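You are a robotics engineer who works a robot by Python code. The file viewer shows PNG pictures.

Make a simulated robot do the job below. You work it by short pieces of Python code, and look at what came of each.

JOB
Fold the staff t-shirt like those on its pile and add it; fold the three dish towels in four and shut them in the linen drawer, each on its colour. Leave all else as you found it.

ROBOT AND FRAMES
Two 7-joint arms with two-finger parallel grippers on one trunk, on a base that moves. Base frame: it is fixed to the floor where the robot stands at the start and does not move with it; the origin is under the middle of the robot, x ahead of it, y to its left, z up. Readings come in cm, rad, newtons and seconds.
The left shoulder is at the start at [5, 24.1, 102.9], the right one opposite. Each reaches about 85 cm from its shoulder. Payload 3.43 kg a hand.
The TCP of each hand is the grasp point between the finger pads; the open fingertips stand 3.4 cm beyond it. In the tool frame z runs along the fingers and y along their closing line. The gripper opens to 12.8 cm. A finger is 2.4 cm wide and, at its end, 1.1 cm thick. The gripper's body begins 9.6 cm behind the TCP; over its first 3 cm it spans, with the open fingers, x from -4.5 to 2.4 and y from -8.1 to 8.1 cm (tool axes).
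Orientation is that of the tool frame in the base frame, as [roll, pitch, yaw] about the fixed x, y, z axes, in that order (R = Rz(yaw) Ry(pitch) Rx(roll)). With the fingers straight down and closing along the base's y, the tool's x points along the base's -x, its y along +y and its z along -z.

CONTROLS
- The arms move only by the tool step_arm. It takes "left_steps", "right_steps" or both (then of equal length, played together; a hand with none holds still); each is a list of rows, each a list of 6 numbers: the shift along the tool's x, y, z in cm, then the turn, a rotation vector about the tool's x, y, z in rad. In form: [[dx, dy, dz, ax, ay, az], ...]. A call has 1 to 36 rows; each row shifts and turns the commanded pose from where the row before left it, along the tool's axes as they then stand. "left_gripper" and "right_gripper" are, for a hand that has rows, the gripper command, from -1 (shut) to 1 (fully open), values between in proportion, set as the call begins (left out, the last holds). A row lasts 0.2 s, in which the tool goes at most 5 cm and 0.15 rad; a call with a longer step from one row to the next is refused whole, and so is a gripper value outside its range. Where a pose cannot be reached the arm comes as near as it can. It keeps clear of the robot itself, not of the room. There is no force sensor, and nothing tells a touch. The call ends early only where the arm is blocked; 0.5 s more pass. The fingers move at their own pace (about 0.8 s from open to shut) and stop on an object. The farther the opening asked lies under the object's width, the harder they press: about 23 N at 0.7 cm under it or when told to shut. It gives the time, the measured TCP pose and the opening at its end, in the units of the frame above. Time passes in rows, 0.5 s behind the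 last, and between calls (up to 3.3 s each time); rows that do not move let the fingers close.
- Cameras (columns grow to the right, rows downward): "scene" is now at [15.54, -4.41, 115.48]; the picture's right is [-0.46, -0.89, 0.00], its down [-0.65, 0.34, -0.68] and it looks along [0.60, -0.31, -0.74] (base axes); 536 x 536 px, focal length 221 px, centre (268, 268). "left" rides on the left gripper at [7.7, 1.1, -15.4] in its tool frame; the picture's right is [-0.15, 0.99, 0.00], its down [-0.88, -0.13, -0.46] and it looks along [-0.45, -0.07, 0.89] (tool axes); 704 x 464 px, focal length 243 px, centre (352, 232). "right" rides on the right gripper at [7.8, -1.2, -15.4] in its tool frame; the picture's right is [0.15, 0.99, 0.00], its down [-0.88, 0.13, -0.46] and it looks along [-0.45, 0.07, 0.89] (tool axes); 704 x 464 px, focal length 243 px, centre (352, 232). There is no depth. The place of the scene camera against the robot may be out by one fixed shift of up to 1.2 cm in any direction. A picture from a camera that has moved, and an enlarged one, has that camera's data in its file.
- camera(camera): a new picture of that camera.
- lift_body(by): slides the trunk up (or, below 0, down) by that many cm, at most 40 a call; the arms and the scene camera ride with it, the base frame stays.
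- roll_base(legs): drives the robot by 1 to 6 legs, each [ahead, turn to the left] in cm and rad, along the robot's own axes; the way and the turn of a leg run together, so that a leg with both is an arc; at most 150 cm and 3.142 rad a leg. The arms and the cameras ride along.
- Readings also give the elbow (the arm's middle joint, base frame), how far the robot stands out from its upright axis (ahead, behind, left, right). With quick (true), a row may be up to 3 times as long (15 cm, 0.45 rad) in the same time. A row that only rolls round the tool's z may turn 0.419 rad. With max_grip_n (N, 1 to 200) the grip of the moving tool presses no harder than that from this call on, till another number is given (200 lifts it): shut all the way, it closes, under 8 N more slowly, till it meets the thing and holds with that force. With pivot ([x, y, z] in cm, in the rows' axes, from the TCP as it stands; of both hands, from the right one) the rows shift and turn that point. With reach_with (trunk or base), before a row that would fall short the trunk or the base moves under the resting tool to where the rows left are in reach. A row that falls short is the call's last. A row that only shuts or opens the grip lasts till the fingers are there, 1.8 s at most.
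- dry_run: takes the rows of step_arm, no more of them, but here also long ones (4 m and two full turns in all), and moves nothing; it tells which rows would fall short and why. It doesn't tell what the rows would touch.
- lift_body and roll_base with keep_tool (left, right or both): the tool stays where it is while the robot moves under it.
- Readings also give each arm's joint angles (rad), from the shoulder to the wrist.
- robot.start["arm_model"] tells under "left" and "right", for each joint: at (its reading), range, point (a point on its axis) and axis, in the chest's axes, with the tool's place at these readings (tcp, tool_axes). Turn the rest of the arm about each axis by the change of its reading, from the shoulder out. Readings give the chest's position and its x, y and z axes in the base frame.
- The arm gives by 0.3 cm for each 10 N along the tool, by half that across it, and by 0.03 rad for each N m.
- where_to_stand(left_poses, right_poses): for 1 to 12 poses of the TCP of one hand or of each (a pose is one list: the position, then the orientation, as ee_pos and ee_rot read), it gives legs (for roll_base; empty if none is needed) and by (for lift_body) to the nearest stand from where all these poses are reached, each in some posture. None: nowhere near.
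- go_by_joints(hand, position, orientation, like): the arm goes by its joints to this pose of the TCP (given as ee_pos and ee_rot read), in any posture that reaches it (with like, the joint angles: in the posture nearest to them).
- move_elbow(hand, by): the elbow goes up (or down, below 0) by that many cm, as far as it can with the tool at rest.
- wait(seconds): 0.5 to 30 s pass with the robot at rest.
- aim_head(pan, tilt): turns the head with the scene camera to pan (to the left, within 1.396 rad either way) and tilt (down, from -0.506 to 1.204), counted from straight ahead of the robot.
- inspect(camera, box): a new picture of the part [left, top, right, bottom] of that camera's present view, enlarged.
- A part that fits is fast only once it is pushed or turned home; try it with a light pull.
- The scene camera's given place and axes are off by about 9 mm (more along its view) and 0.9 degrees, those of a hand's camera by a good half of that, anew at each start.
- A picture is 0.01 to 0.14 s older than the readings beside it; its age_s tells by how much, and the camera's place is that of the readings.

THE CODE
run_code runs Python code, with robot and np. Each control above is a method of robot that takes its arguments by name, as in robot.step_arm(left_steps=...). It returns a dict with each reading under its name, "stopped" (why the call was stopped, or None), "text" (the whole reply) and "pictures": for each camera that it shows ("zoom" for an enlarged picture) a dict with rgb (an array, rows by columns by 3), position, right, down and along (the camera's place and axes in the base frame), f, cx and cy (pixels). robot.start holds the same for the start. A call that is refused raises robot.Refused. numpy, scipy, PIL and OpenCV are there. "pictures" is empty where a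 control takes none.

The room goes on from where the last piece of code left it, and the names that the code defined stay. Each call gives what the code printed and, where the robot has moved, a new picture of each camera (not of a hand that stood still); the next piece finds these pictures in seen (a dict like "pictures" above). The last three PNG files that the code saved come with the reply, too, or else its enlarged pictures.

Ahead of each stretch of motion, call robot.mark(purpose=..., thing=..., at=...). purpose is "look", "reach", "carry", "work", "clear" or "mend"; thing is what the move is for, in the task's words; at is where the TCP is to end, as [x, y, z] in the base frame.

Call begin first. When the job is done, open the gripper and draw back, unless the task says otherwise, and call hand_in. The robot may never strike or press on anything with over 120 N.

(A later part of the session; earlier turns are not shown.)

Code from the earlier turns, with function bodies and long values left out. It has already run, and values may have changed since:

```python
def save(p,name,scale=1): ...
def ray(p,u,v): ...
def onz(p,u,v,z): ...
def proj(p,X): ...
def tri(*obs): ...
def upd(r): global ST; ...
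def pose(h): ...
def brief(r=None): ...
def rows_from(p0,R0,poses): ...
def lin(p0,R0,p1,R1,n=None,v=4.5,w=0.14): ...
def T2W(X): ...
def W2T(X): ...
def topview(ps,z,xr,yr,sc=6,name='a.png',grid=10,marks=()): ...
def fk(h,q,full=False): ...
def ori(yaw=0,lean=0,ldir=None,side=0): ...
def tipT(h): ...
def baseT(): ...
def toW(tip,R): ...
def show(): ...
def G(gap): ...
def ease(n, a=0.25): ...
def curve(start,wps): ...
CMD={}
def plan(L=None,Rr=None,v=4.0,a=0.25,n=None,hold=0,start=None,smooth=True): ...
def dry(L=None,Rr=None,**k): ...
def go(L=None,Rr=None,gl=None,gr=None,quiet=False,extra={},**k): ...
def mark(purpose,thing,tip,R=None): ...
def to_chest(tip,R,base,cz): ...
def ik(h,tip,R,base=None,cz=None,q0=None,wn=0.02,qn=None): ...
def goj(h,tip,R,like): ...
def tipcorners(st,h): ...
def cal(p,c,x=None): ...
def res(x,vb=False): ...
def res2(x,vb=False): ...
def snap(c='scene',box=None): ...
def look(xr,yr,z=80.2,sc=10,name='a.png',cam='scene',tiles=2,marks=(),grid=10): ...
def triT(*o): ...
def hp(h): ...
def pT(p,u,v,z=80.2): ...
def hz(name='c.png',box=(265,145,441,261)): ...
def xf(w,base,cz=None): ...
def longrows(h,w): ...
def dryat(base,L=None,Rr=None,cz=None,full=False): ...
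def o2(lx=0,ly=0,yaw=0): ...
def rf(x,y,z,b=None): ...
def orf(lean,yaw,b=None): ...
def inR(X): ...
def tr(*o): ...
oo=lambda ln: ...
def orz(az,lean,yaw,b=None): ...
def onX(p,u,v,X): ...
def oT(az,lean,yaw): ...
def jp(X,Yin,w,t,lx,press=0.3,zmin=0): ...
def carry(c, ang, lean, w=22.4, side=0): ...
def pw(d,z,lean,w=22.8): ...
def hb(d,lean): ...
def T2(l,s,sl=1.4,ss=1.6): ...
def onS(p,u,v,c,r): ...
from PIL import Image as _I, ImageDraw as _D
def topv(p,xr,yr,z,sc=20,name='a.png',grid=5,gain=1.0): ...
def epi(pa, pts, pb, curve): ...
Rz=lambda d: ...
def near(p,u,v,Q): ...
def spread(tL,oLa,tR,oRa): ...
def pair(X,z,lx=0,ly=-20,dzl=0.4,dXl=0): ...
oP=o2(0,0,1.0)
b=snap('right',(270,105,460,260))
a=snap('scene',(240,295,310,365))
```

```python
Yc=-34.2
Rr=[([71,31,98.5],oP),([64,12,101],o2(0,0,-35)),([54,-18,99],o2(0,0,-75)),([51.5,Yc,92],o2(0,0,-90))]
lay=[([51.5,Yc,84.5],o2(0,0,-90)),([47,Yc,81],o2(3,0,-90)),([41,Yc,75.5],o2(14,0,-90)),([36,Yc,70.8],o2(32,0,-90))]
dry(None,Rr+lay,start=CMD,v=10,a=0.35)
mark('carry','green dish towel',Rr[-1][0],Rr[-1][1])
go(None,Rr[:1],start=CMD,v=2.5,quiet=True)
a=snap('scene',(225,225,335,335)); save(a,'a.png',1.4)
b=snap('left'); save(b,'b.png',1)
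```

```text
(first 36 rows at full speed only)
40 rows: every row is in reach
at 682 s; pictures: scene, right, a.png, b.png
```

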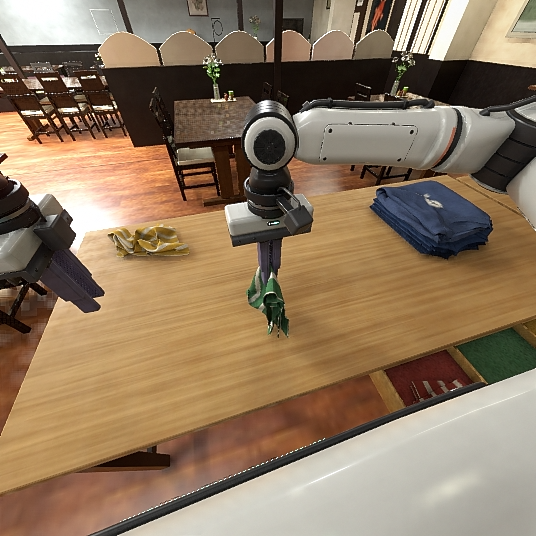

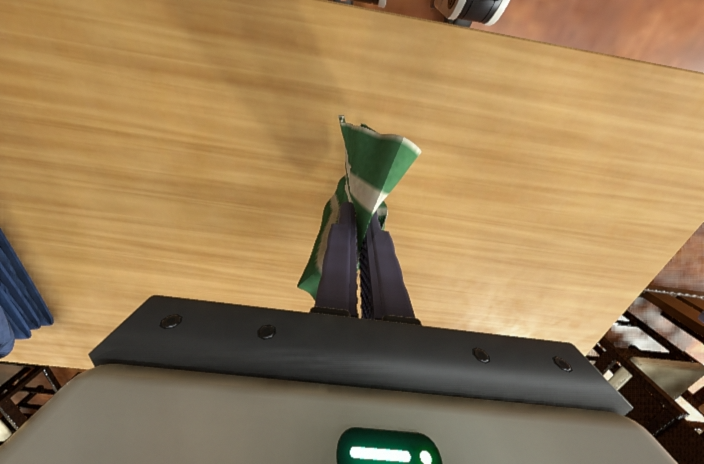

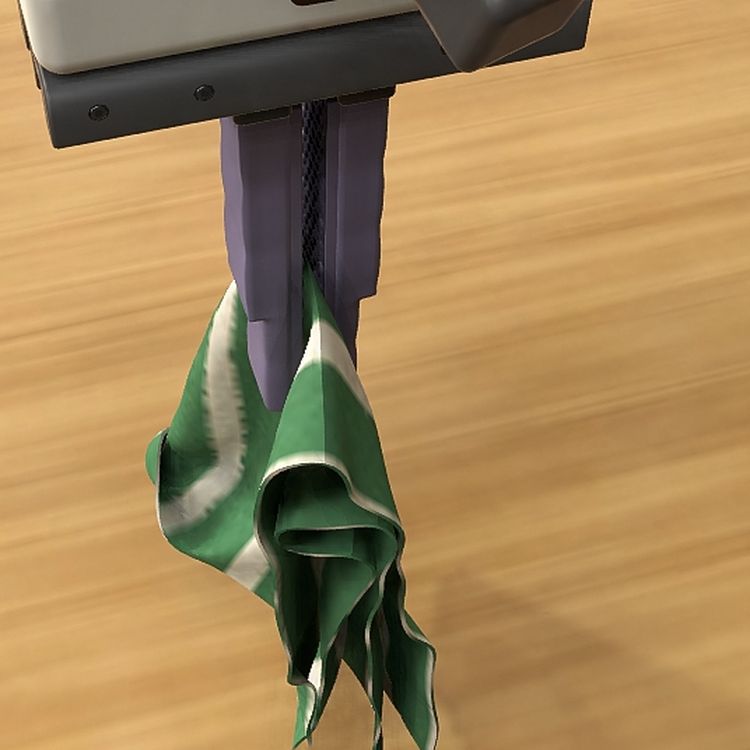

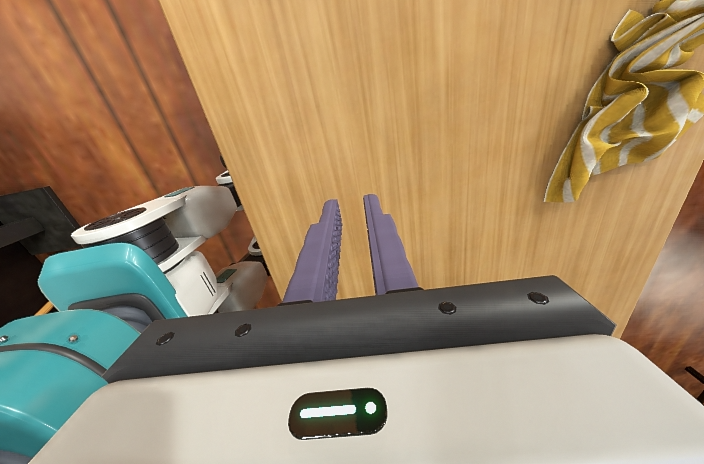

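```python
ps=snap('scene'); pr=snap('right')
print(triT((ps,287,337),(pr,341,116)))
go(None,Rr[1:],start=CMD,v=4,a=0.14,hold=1)
pr=snap('right'); save(pr,'b.png',1.5); topv(pr,(20,60),(-55,-15),68.3,sc=20,gain=1.3)
```

```text
(array([64.75, 28.  , 83.58]), [0.15, 0.15])
 err right [ 0.08 -0.21 -0.16] 0.4 deg
t 688.6 stopped None baseT [27.96 39.59  0.04] chest z 120.93
  left tip [ 71.94  63.08 100.86] z [-0. -0. -1.] x [ 0.  1. -0.] gap 2.01 elb [ 52.  86. 128.] q [ 1.91  0.82 -1.78  1.82  1.81 -1.55 -0.64]
  right tip [ 51.58 -34.41  91.84] z [-0. -0. -1.] x [-0.  1.  0.] gap 0.45 elb [ 29. -15. 120.] q [ 1.66  1.85 -1.69  1.17  1.56 -1.54  0.93]
at 689 s; pictures: scene, right, b.png, a.png
```

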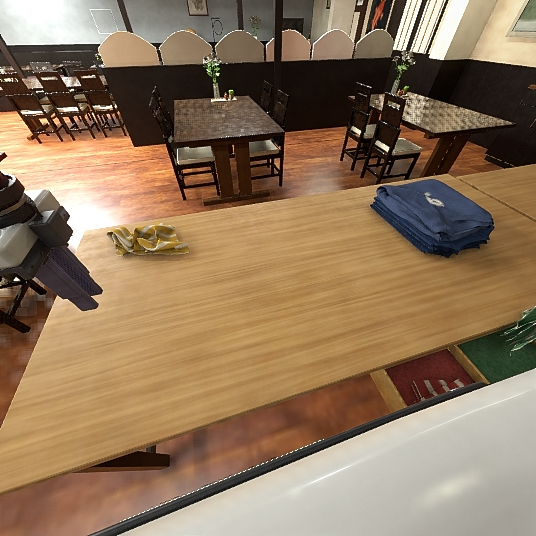

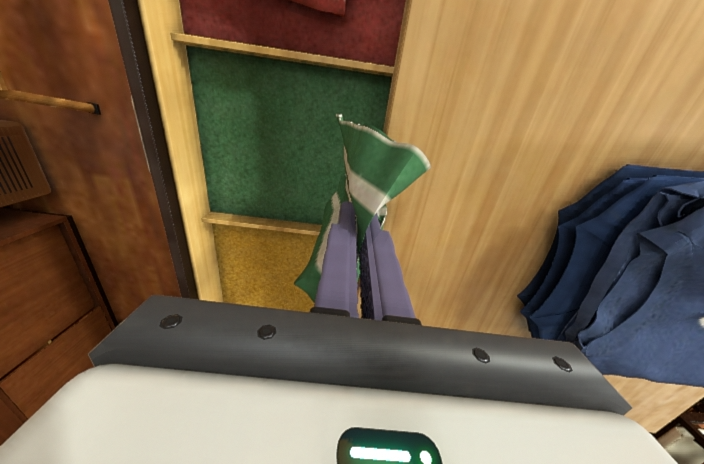

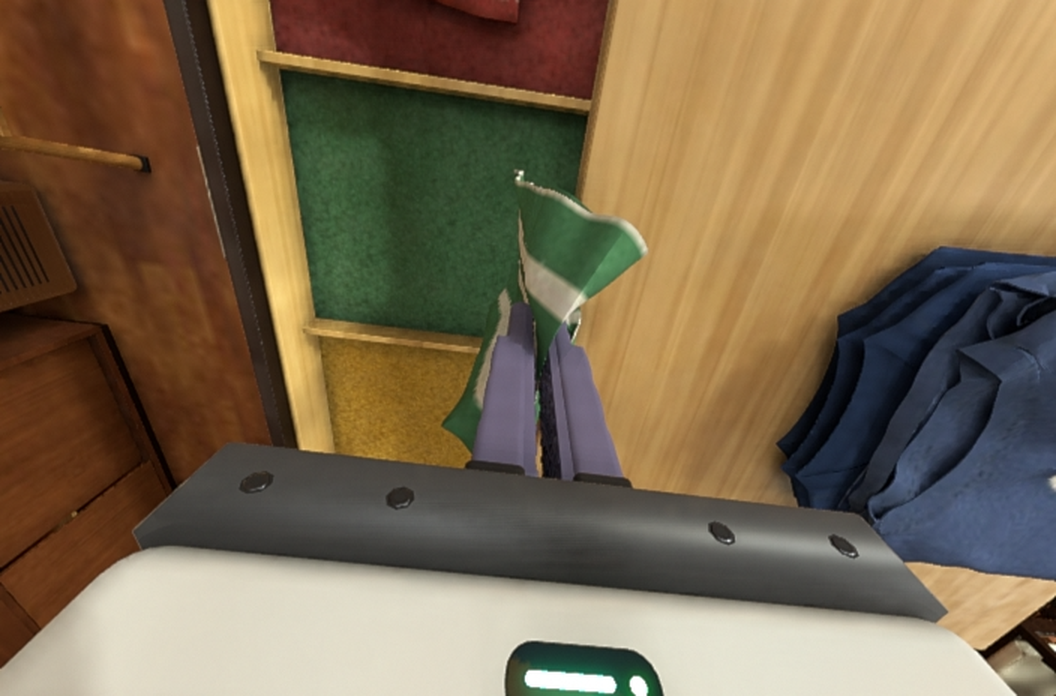

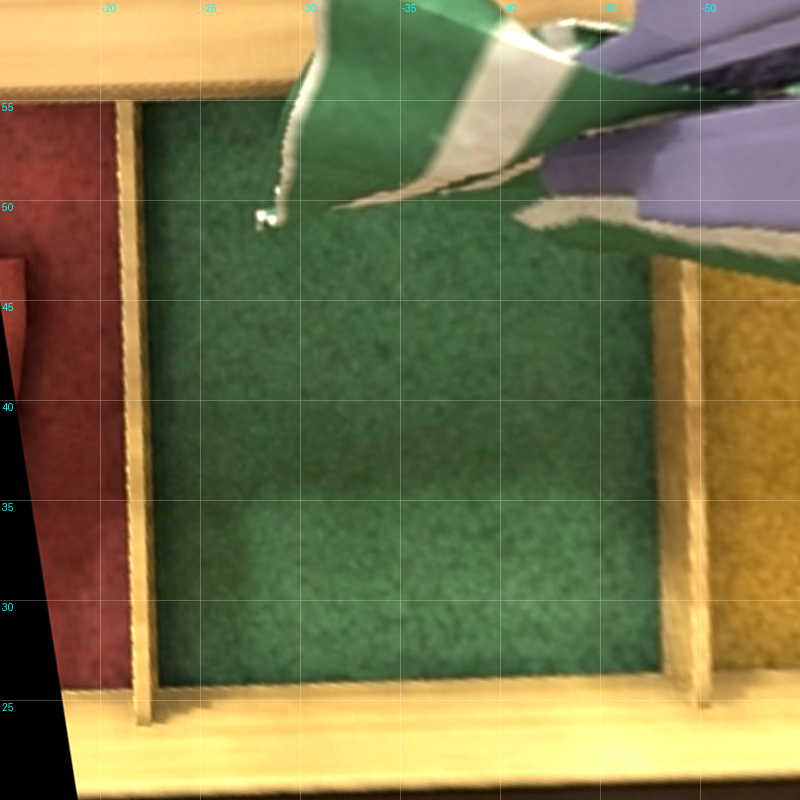

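```python
Yc=-34.2
lay=[([52.3,Yc,87],o2(48,0,-90)),([51,Yc,83.5],o2(52,0,-90)),([46.5,Yc,80],o2(48,0,-90)),([41,Yc,75.3],o2(41,0,-90)),([36.8,Yc,71.3],o2(33,0,-90))]
ex=[([34.5,Yc,71.8],o2(25,0,-90)),([31.5,Yc,72.8],o2(15,0,-90)),([31.5,Yc,78],o2(8,0,-90)),([38,Yc+1,87],o2(0,0,-90))]
dry(None,lay+ex,start=CMD,v=4,a=0.2)
```

```text
22 rows: every row is in reach
at 690 s; pictures: scene
```

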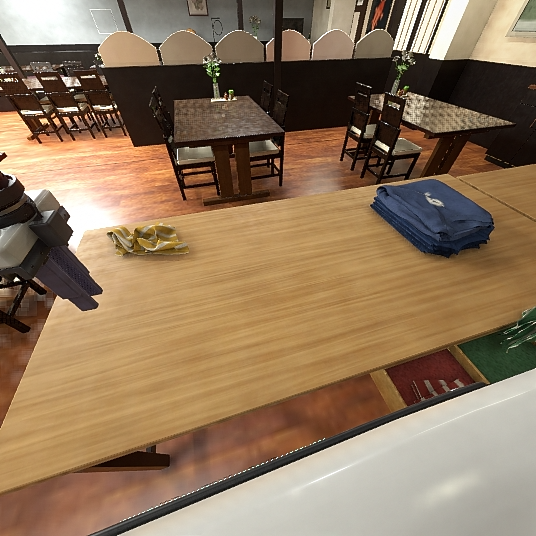

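```python
mark('carry','green dish towel',lay[-1][0],lay[-1][1])
go(None,lay,start=CMD,v=2.5,a=0.14)
z=snap('right',(220,40,600,320)); save(z,'b.png',1.3)
topv(z,(22,58),(-52,-19),68.7,sc=22,gain=1.5)
```

```text
err right [ 0.18 -0.2  -0.02] 0.5 deg
t 694.5 stopped None baseT [27.96 39.59  0.04] chest z 120.91
  left tip [ 71.94  63.08 100.86] z [-0. -0. -1.] x [ 0.  1. -0.] gap 2.01 elb [ 52.  86. 128.] q [ 1.91  0.82 -1.78  1.82  1.81 -1.55 -0.64]
  right tip [ 36.98 -34.4   71.28] z [ 0.55  0.   -0.84] x [-0.01  1.   -0.  ] gap 0.45 elb [ 19.  -7. 105.] q [ 2.29  2.42 -2.11  0.75  1.83 -1.17 -0.08]
at 695 s; pictures: scene, right, b.png, a.png
```

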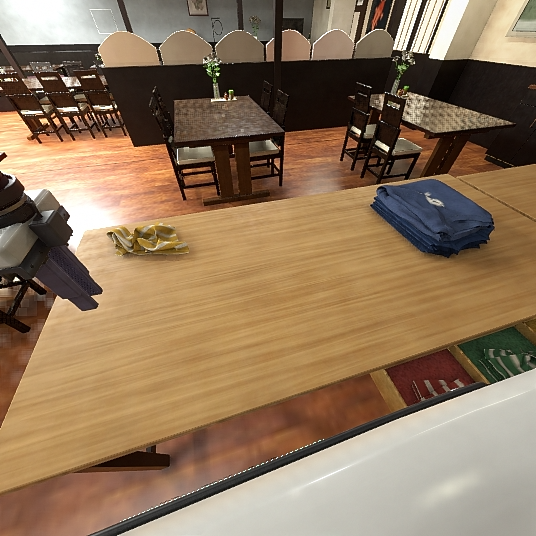

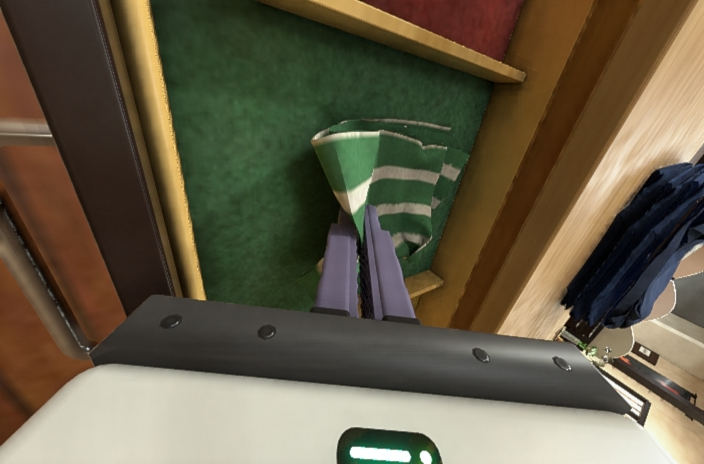

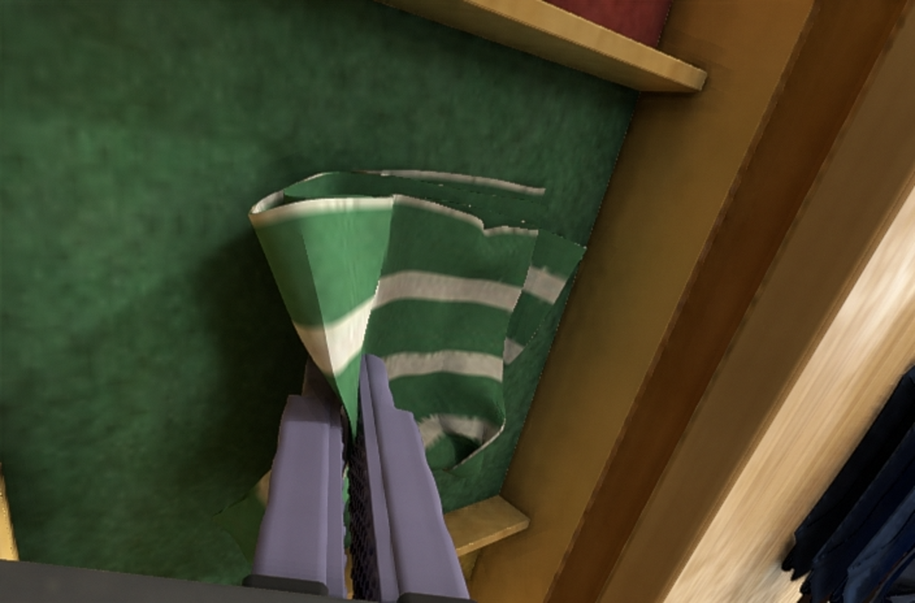

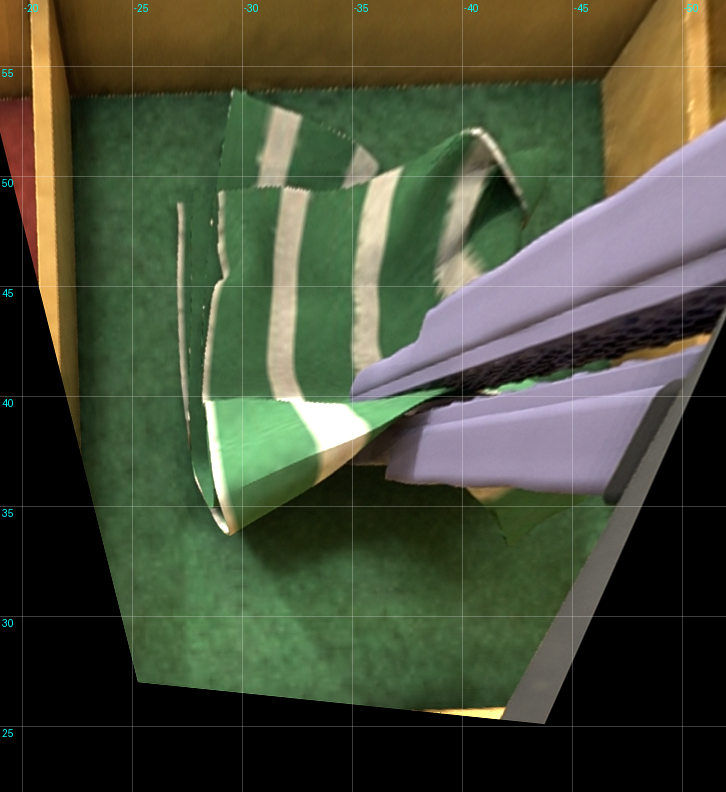

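```python
P1=([35.3,Yc,71.0],o2(27,0,-90))
go(None,[P1],start=CMD,n=2,quiet=True)
mark('clear','green dish towel',[38,Yc+1,87],o2(0,0,-90))
go(None,[P1],gr=2.0,start=CMD,n=2,quiet=True)
ex=[([33,Yc,71.5],o2(20,0,-90)),([30.3,Yc,72.3],o2(10,0,-90)),([30.5,Yc,77.5],o2(6,0,-90)),([38,Yc,87],o2(0,0,-90))]
go(None,ex,start=CMD,v=2.0)
z=snap('right',(190,20,560,320)); save(z,'b.png',1.3)
topv(z,(22,58),(-52,-19),68.7,sc=22,gain=1.5)
```

```text
err right [ 0.19 -0.19 -0.01] 0.1 deg
t 700.2 stopped None baseT [27.96 39.59  0.04] chest z 120.94
  left tip [ 71.96  63.08 100.85] z [-0. -0. -1.] x [ 0.  1. -0.] gap 2.01 elb [ 53.  86. 128.] q [ 1.91  0.82 -1.78  1.82  1.8  -1.55 -0.64]
  right tip [ 38.19 -34.39  86.99] z [-0.  0. -1.] x [ 0.  1. -0.] gap 1.93 elb [ 19. -12. 120.] q [ 1.6   2.17 -1.8   1.31  1.6  -1.37  0.76]
at 700 s; pictures: scene, right, b.png, a.png
```

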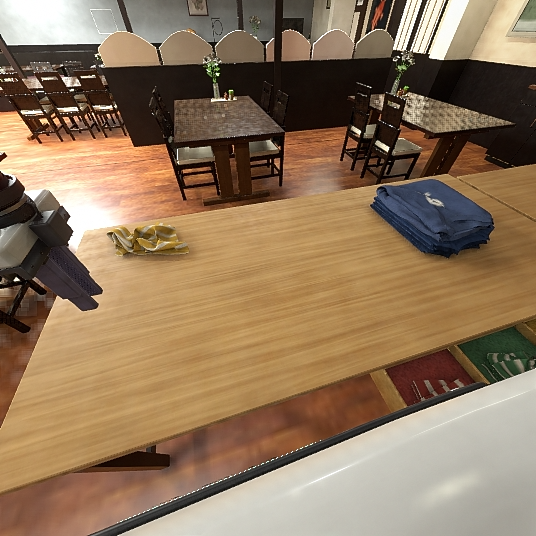

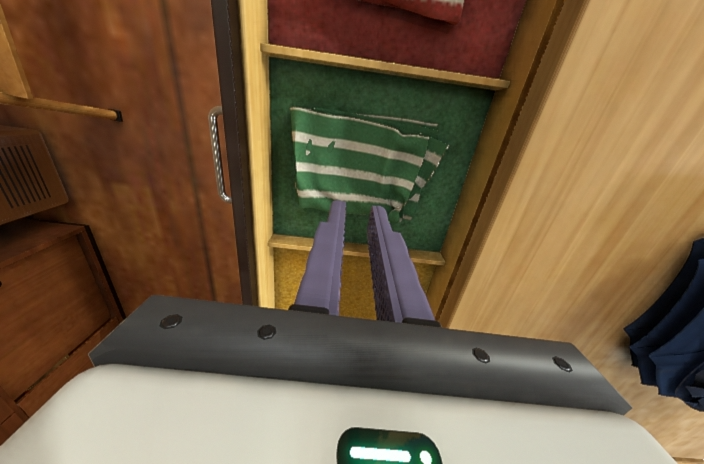

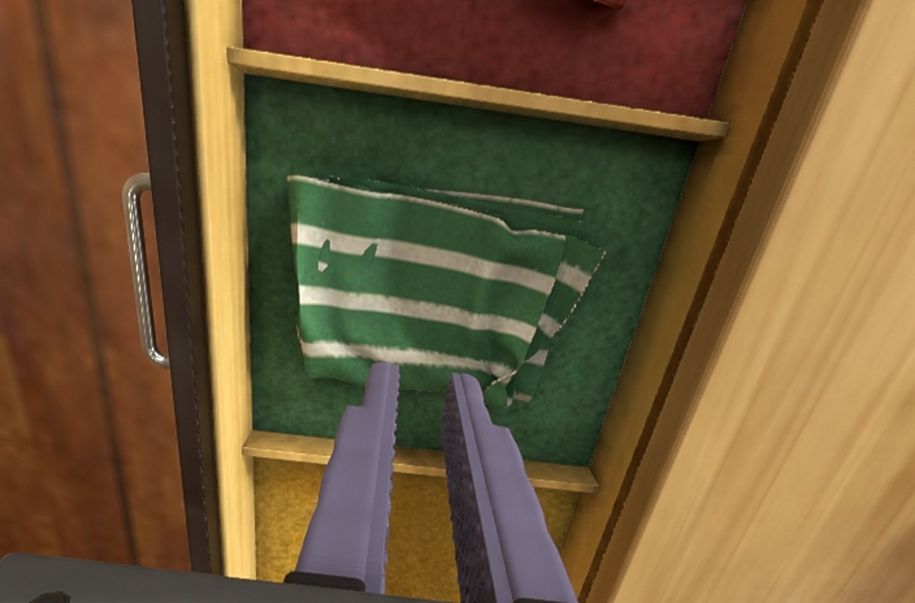

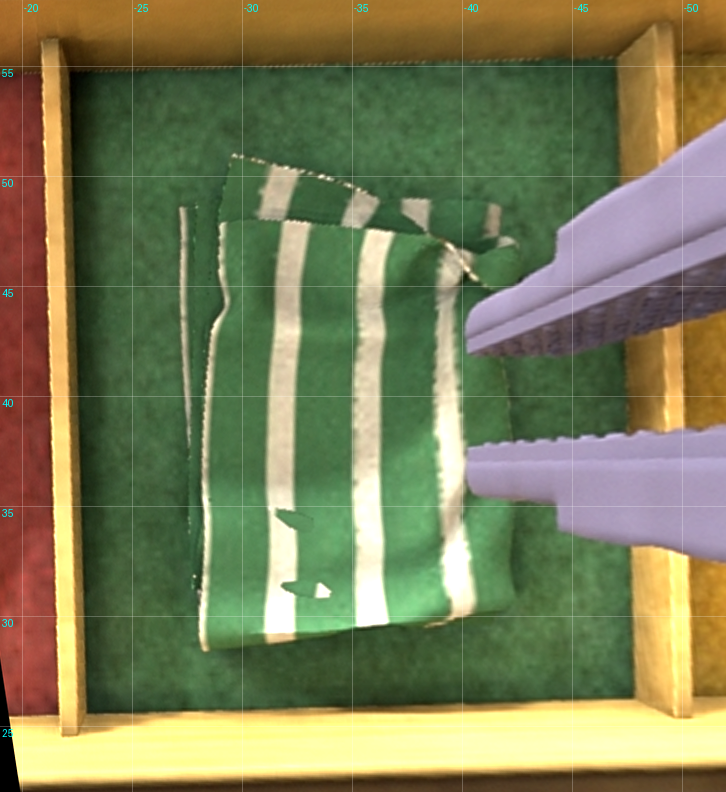

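```python
robot.mark(purpose='look',thing='yellow dish towel',at=[float(v) for v in T2W(np.array([104,52,83.]))])
upd(robot.aim_head(pan=0.1,tilt=0.75))
ps=snap('scene'); 
q=proj(ps,T2W(np.array([110,60,82.]))); print(q)
z=snap('scene',(q[0]-45,q[1]-45,q[0]+45,q[1]+45)); save(z,'a.png',1.8)
pl=snap('left',(500,80,704,215)); save(pl,'b.png',1.4)
```

```text
[247.11 250.67]
at 701 s; pictures: scene, a.png, b.png
```

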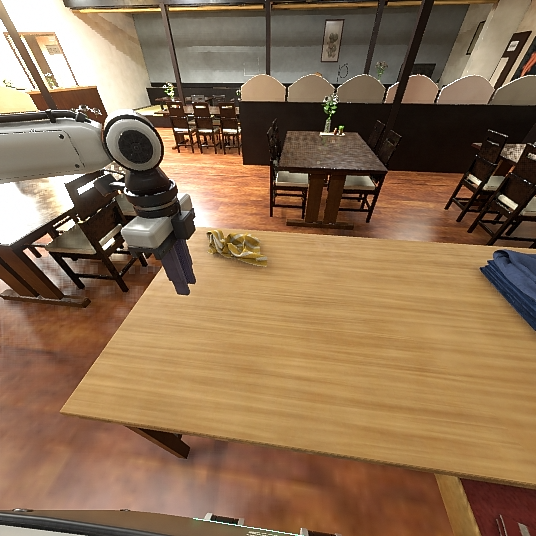

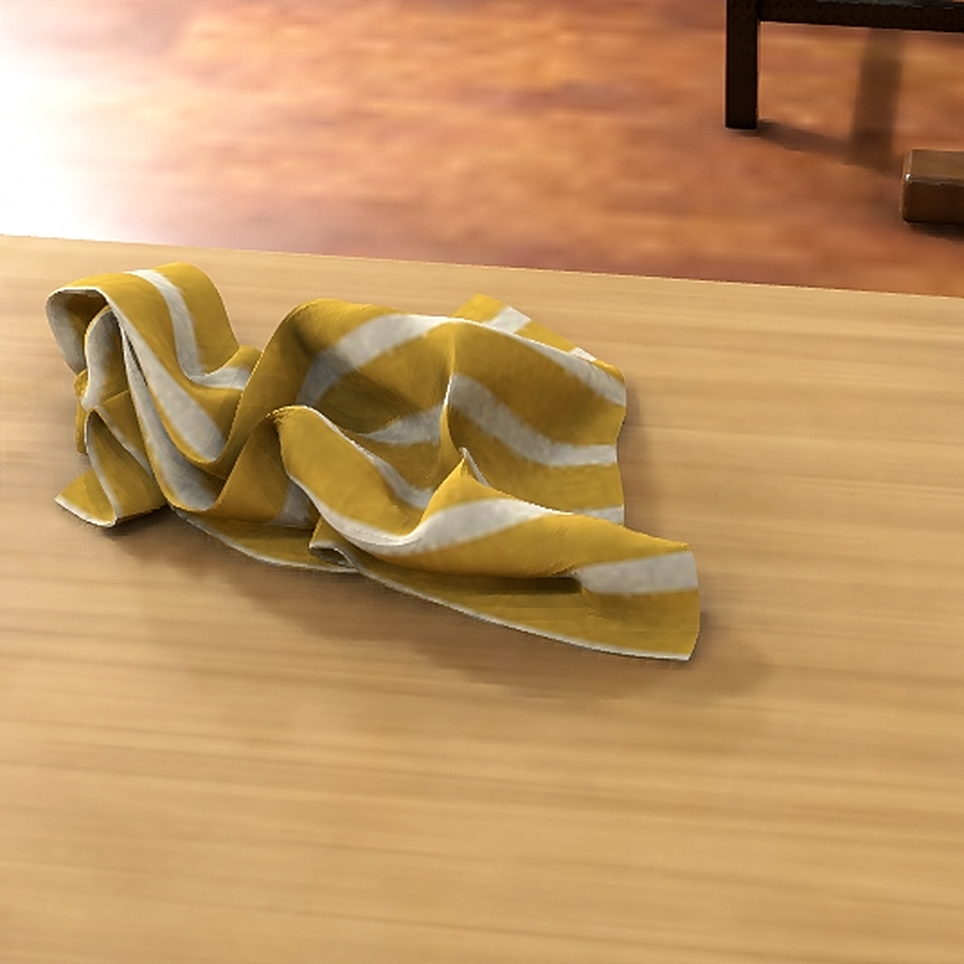

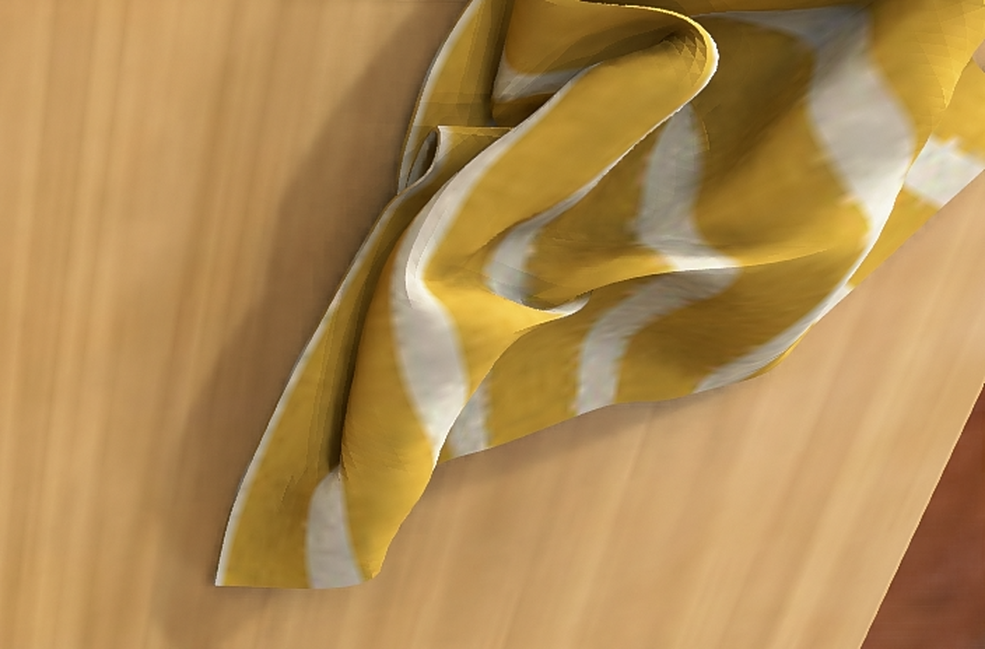

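```python
for nm,a_,b_ in [('corner',(689,659),(216,585)),('s1 near',(698,587),(310,588)),('s1 far',(692,551),(362,584)),('pleat tip',(311,547),(440,127)),('s1 hide',(578,575),(335,470)),('peak',(465,449),(588,297))]:
    print(nm,triT((z,a_[0]/1.8,a_[1]/1.8),(pl,b_[0]/1.4,b_[1]/1.4)))
epi(z,np.array([(620,652),(540,632),(450,604)])/1.8,pl,np.array([(216,585),(228,520),(262,440),(305,350),(350,275),(398,198)])/1.4)
print(pT(z,689/1.8,659/1.8,80.2),pT(pl,216/1.4,585/1.4,80.2))
```

```text
corner (array([102.83,  51.4 ,  81.01]), [0.19, 0.19])
s1 near (array([105.03,  51.44,  82.33]), [0.22, 0.22])
s1 far (array([105.93,  51.77,  83.17]), [0.2, 0.2])
pleat tip (array([105.7 ,  65.38,  81.87]), [0.22, 0.22])
s1 hide (array([104.74,  55.58,  82.52]), [0.27, 0.27])
peak (array([109.25,  60.45,  84.11]), [0.2, 0.2])
(344, 362) [([100.4, 53.1, 83.6], 0.14), ([101.3, 53.4, 82.6], 0.0), ([102.7, 53.8, 81.0], 0.22)]
(300, 351) [([97.4, 54.9, 87.2], 0.39), ([97.8, 55.0, 86.8], 0.33), ([98.3, 55.2, 86.2], 0.25)]
(250, 336) [([95.5, 57.1, 89.6], 0.38), ([95.7, 57.2, 89.4], 0.34), ([96.0, 57.3, 89.1], 0.3)]
[103.98  51.51  80.2 ] [103.22  51.14  80.2 ]
at 701 s; pictures: none, as the robot has not moved
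```

```python
oY=Rz(-5)*o2(40,0,0)
L=[([86,58,96],o2(20,0,-45)),([101.8,54.1,84.5],oY)]
Rr=[([51,-15,97],o2(0,0,-70)),([64,12,103],o2(10,0,-30))]
dry(L+[([104.7,53.8,80.6],oY)],Rr+Rr[-1:],start=CMD,v=4,a=0.14)
mark('reach','yellow dish towel',[104.7,53.8,80.6],oY)
go(L,Rr,gl=4.0,gr=5,start=CMD,v=4,a=0.14)
a=snap('left',(260,120,460,252)); save(a,'a.png',1.4)
```

```text
19 rows: every row is in reach
 err left [-0.12 -0.04 -0.14] 0.6 deg
 err right [-0.17  0.11 -0.03] 0.4 deg
t 705.3 stopped None baseT [27.96 39.59  0.04] chest z 120.97
  left tip [101.68  54.06  84.36] z [ 0.63 -0.06 -0.77] x [-0.77  0.07 -0.64] gap 4.01 elb [ 62.  72. 115.] q [ 1.39  0.29 -1.81  1.01  1.   -0.72  0.94]
  right tip [ 63.83  12.11 102.97] z [ 0.18 -0.   -0.98] x [-0.85  0.5  -0.15] gap 4.96 elb [ 45. -13. 122.] q [ 1.6   1.31 -1.24  2.37  1.68 -1.74  1.62]
at 705 s; pictures: scene, right, left, a.png
```

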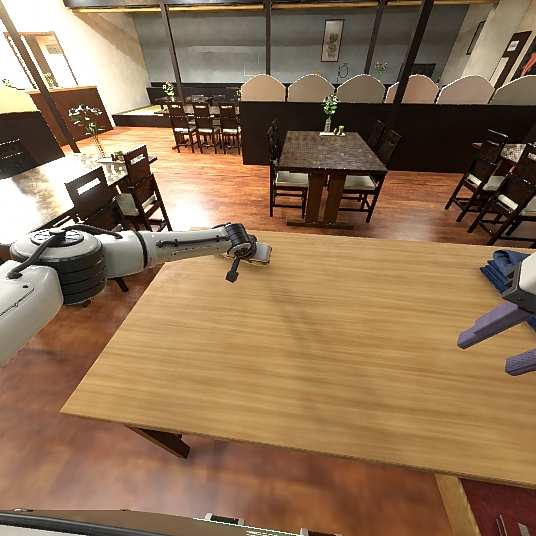

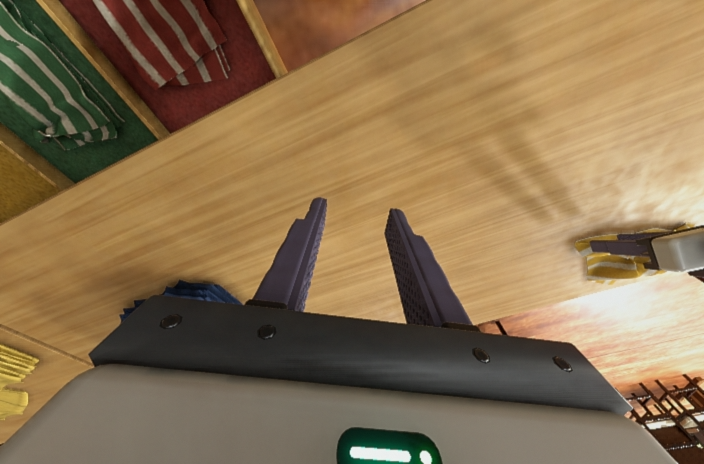

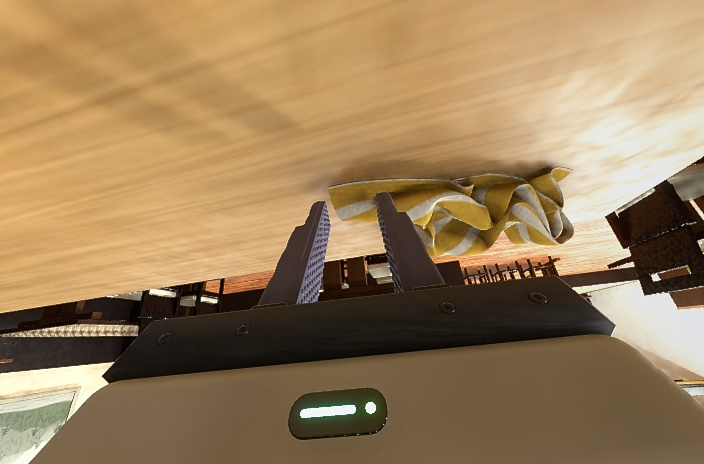

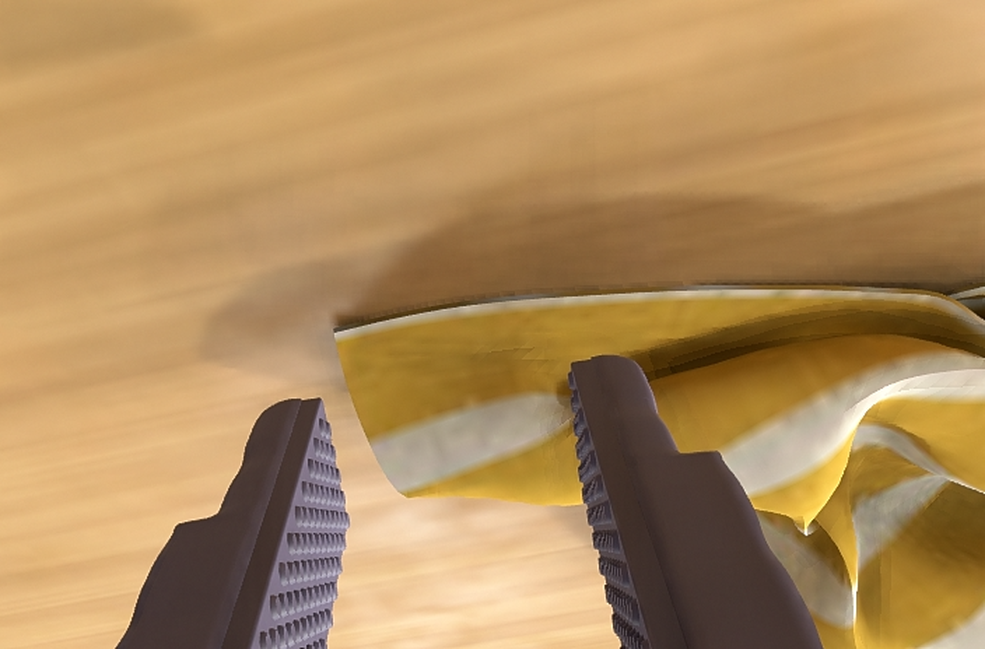

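```python
print(triT((a,335/1.4,332/1.4),(pl,216/1.4,585/1.4)),triT((a,335/1.4,332/1.4),(z,689/1.8,659/1.8)),pT(a,335/1.4,332/1.4,80.3),pT(a,560/1.4,297/1.4,80.3))
print(triT((a,372/1.4,442/1.4),(pl,310/1.4,588/1.4)))
```

```text
(array([101.99,  51.91,  81.8 ]), [0.01, 0.01]) (array([103.58,  51.45,  80.62]), [0.05, 0.05]) [104.12  51.34  80.3 ] [104.43  55.9   80.3 ]
(array([104.24,  51.89,  82.9 ]), [0.02, 0.02])
at 705 s; pictures: none, as the robot has not moved
```

```python
PY=[105.6,53.5,80.55]
go([([104.6,53.6,82.2],oY),(PY,oY)],None,gl=3.4,start=CMD,n=4,quiet=True)
mark('work','yellow dish towel',PY,oY)
go([(PY,oY)],None,gl=0,start=CMD,n=1,hold=5)
a=snap('left',(260,120,460,252)); save(a,'a.png',1)
mark('carry','yellow dish towel',[82,50,131],o2(10,-10,-30))
go([([103.5,54,87],oY)],None,start=CMD,v=2)
b=snap('left',(260,120,460,252)); save(b,'b.png',1)
```

```text
err left [-0.07 -0.11  0.39] 0.7 deg
t 712.6 stopped None baseT [27.96 39.59  0.04] chest z 120.88
  left tip [105.53  53.39  80.94] z [ 0.65 -0.06 -0.76] x [-0.76  0.07 -0.65] gap 0.7 elb [ 61.  65. 111.] q [ 1.27  0.06 -1.73  0.51  1.18 -0.58  0.59]
  right tip [ 63.88  12.02 103.01] z [ 0.18 -0.   -0.98] x [-0.86  0.49 -0.15] gap 4.96 elb [ 45. -13. 122.] q [ 1.6   1.31 -1.24  2.37  1.68 -1.74  1.62]
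 err left [-0.31 -0.24 -0.14] 0.6 deg
t 713.8 stopped None baseT [27.96 39.59  0.04] chest z 120.83
  left tip [103.19  53.76  86.86] z [ 0.64 -0.06 -0.77] x [-0.77  0.07 -0.64] gap 0.21 elb [ 62.  71. 116.] q [ 1.43  0.26 -1.8   0.94  1.1  -0.73  0.85]
  right tip [ 63.84  12.06 103.12] z [ 0.18  0.   -0.98] x [-0.86  0.49 -0.15] gap 4.96 elb [ 45. -13. 122.] q [ 1.6   1.31 -1.24  2.37  1.68 -1.74  1.62]
at 714 s; pictures: scene, left, a.png, b.png
```

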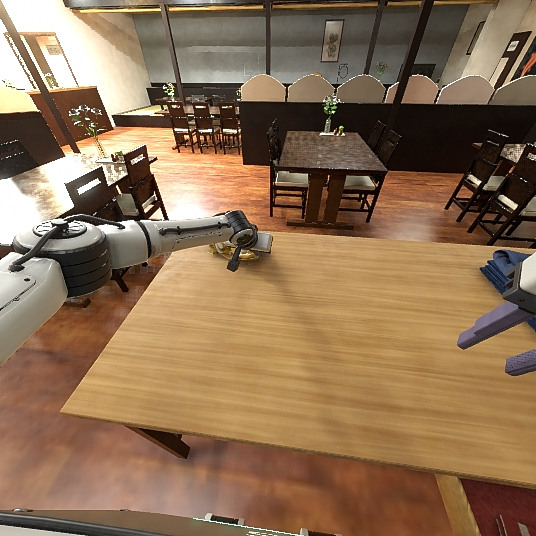

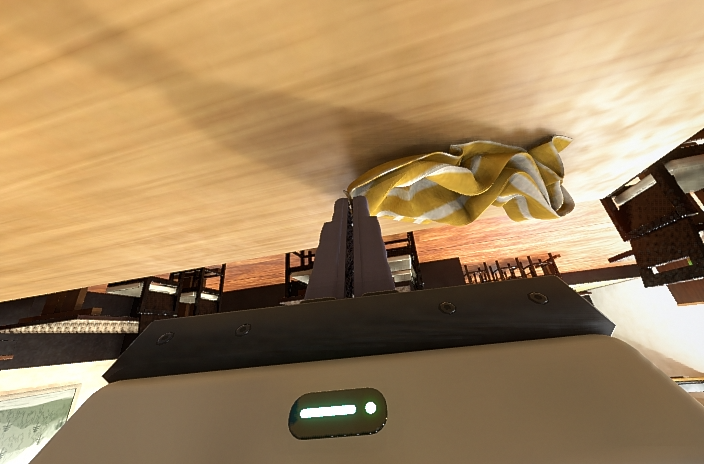

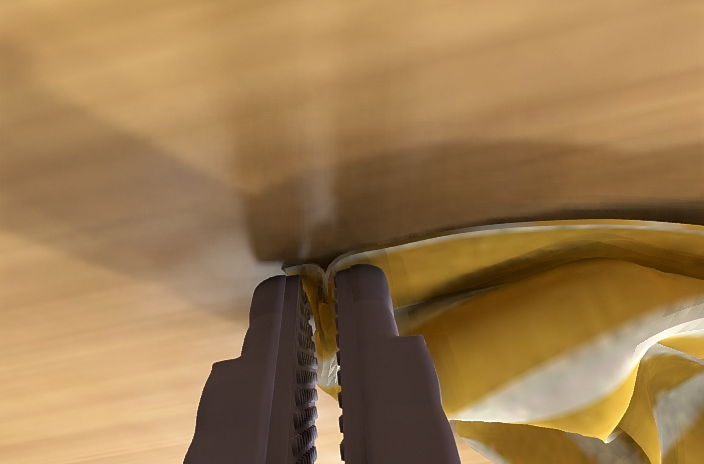

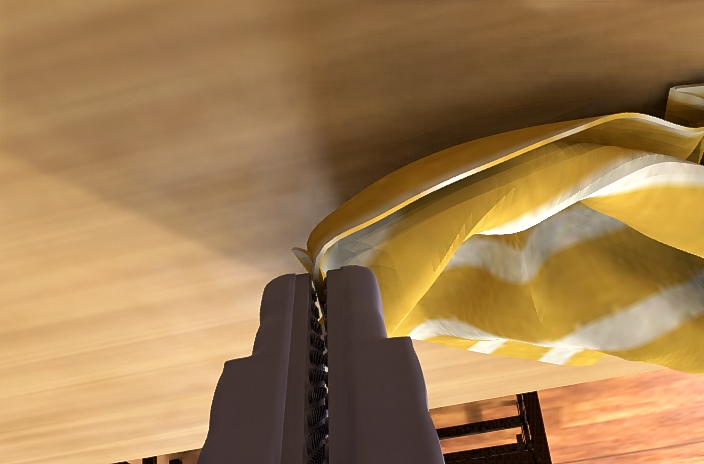

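```python
L=[([97,56,100],Rz(-3)*o2(40,0,0)),([89,54,116],Rz(3)*o2(40,0,0)),([82,50,131],Rz(10)*o2(40,0,0))]
Rr=[([65,15,102.5],o2(15,8,-20)),([68,22,100],oT(62,45,-20)),([73,33,96],oT(62,82,0))]
dry(L,Rr,start=CMD,v=3,a=0.14)
go(L,Rr,start=CMD,v=3,a=0.14,hold=3)
upd(robot.aim_head(pan=0.1,tilt=0.6))
pr=snap('right',(200,60,520,290)); save(pr,'b.png',1.5)
z=snap('scene',(170,130,390,350)); save(z,'a.png',1.8)
```

```text
28 rows: every row is in reach
 err left [-0.21  0.24 -0.18] 0.8 deg
 err right [-0.18  0.01 -0.11] 0.4 deg
t 720.3 stopped None baseT [27.96 39.59  0.04] chest z 120.83
  left tip [ 81.79  50.24 130.82] z [ 0.63  0.1  -0.77] x [-0.76 -0.13 -0.64] gap 0.21 elb [ 54.  73. 140.] q [ 2.28  0.34 -1.5   1.47  1.55 -1.72  1.23]
  right tip [72.82 33.01 95.89] z [ 0.46  0.87 -0.14] x [-0.06 -0.13 -0.99] gap 4.96 elb [ 40. -12. 107.] q [ 0.22  1.13 -0.79  2.09  2.76 -0.23 -1.88]
at 722 s; pictures: scene, right, left, b.png, a.png
```

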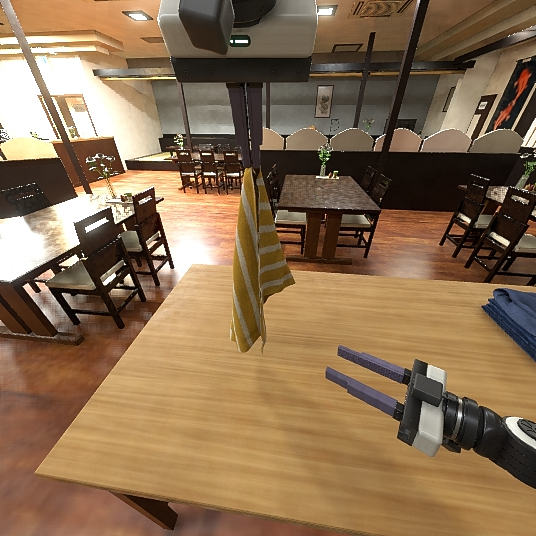

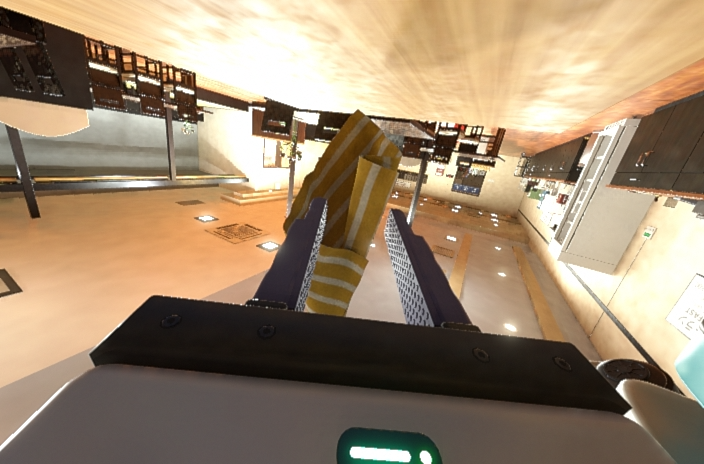

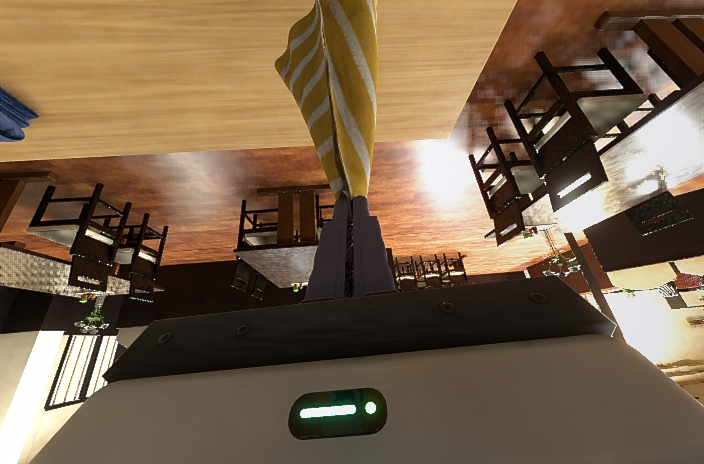

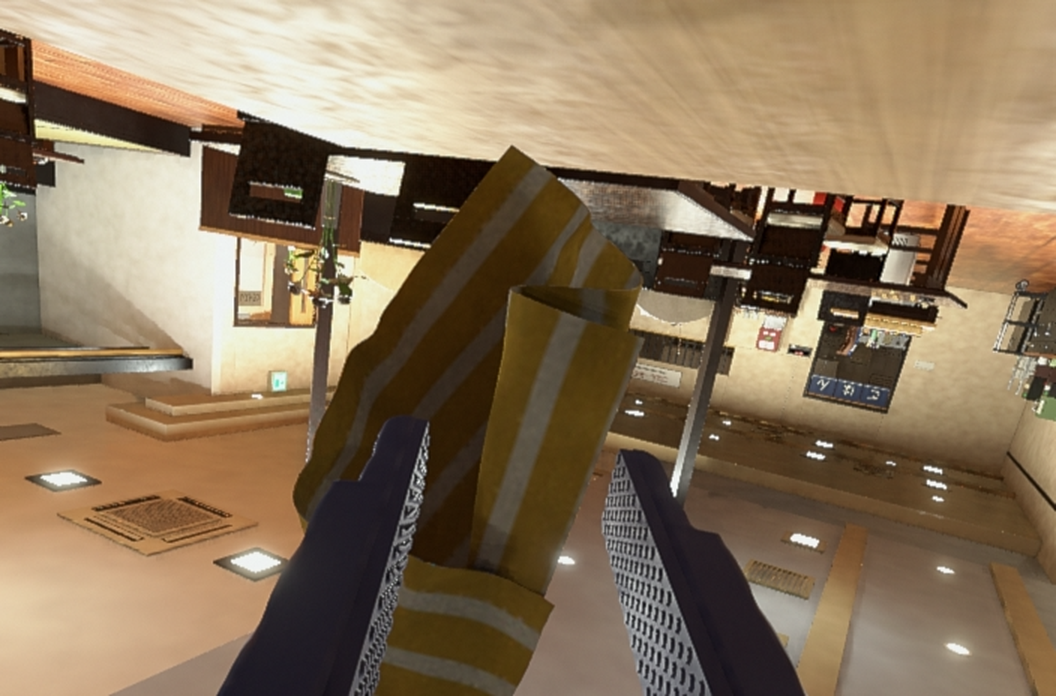

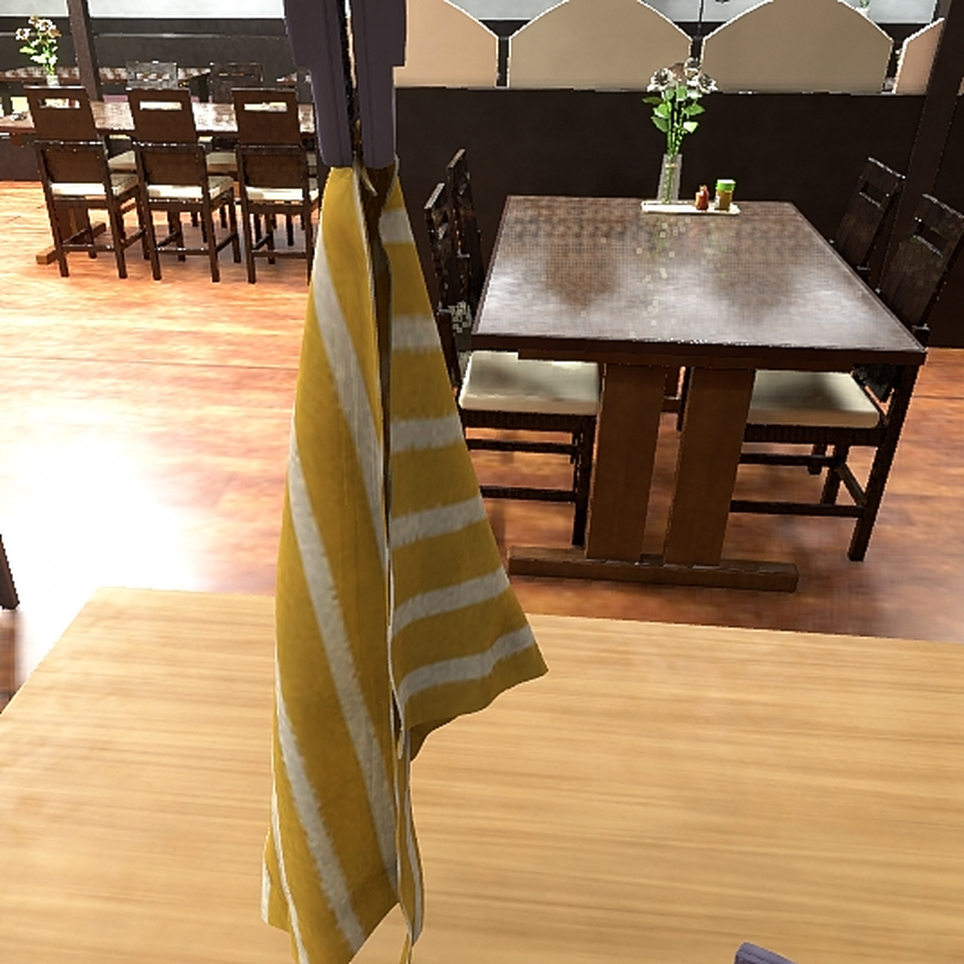

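```python
z=snap('scene',(220,295,290,365)); save(z,'a.png',1.6)
pr=snap('right',(320,100,440,200)); im=np.clip(pr['rgb'].astype(float)*1.6,0,255).astype(np.uint8); _I.fromarray(im).resize((1056,696)).save('b.png')
```

```text
at 724 s; pictures: a.png, b.png
```

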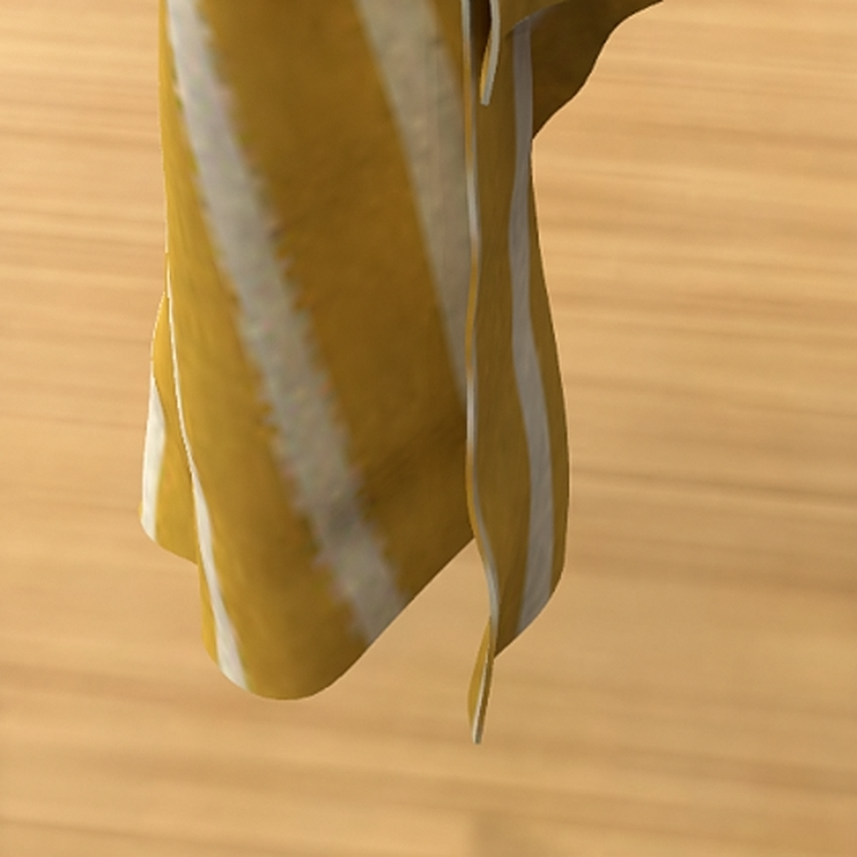

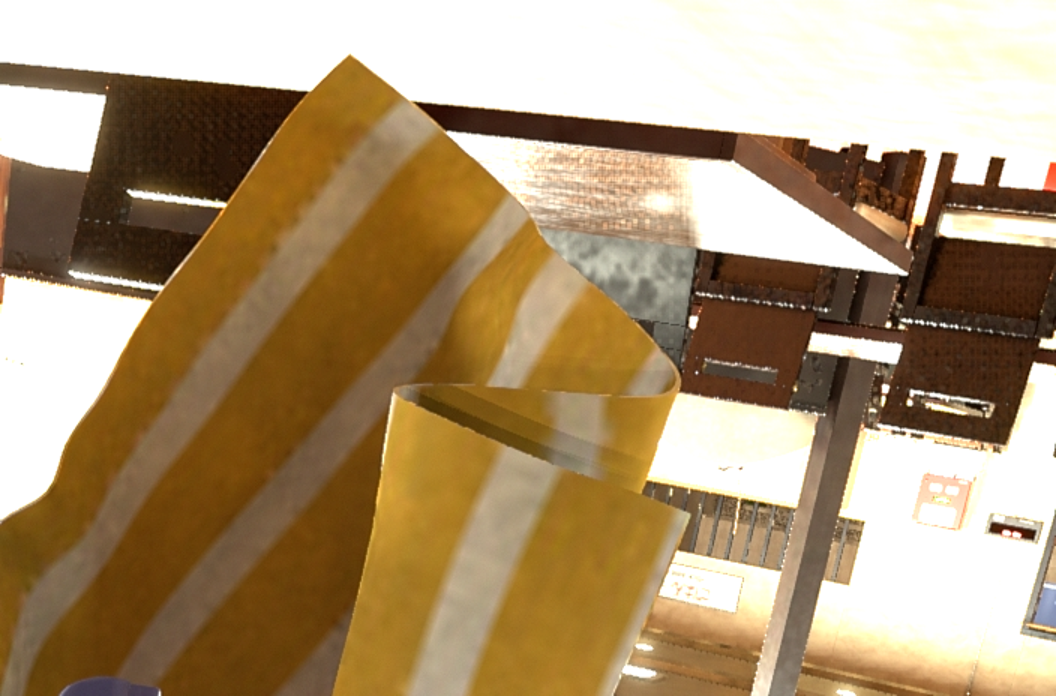

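```python
C=triT((z,478/1.6,743/1.6),(pr,688/1.5,516/1.5)); print('corner',C)
print('s1',triT((z,533/1.6,621/1.6),(pr,530/1.5,455/1.5)))
print('hem turn',triT((z,562/1.6,575/1.6),(pr,395/1.5,393/1.5)))
print('s2',triT((z,385/1.6,625/1.6),(pr,575/1.5,395/1.5)))
print('next turn',triT((z,285/1.6,699/1.6),(pr,680/1.5,385/1.5)))
epi(z,np.array([(493,620),(472,500),(470,380)])/1.6,pr,np.array([(688,516),(655,595),(620,690)])/1.5)
print('lowest', onX(pr,350/1.5,55/1.5,85))
```

```text
corner (array([73.88, 48.2 , 93.11]), [0.04, 0.04])
s1 (array([77.09, 47.73, 92.49]), [0.07, 0.07])
hem turn (array([79.55, 47.33, 91.51]), [0.56, 0.56])
s2 (array([77.46, 50.76, 91.25]), [0.06, 0.06])
next turn (array([75.82, 52.42, 90.74]), [0.01, 0.01])
(308, 388) [([74.3, 48.0, 95.9], 0.01), ([74.3, 48.0, 96.0], 0.01)]
(295, 312) []
(294, 238) []
lowest [85.  52.7 84.9]
at 724 s; pictures: none, as the robot has not moved
```

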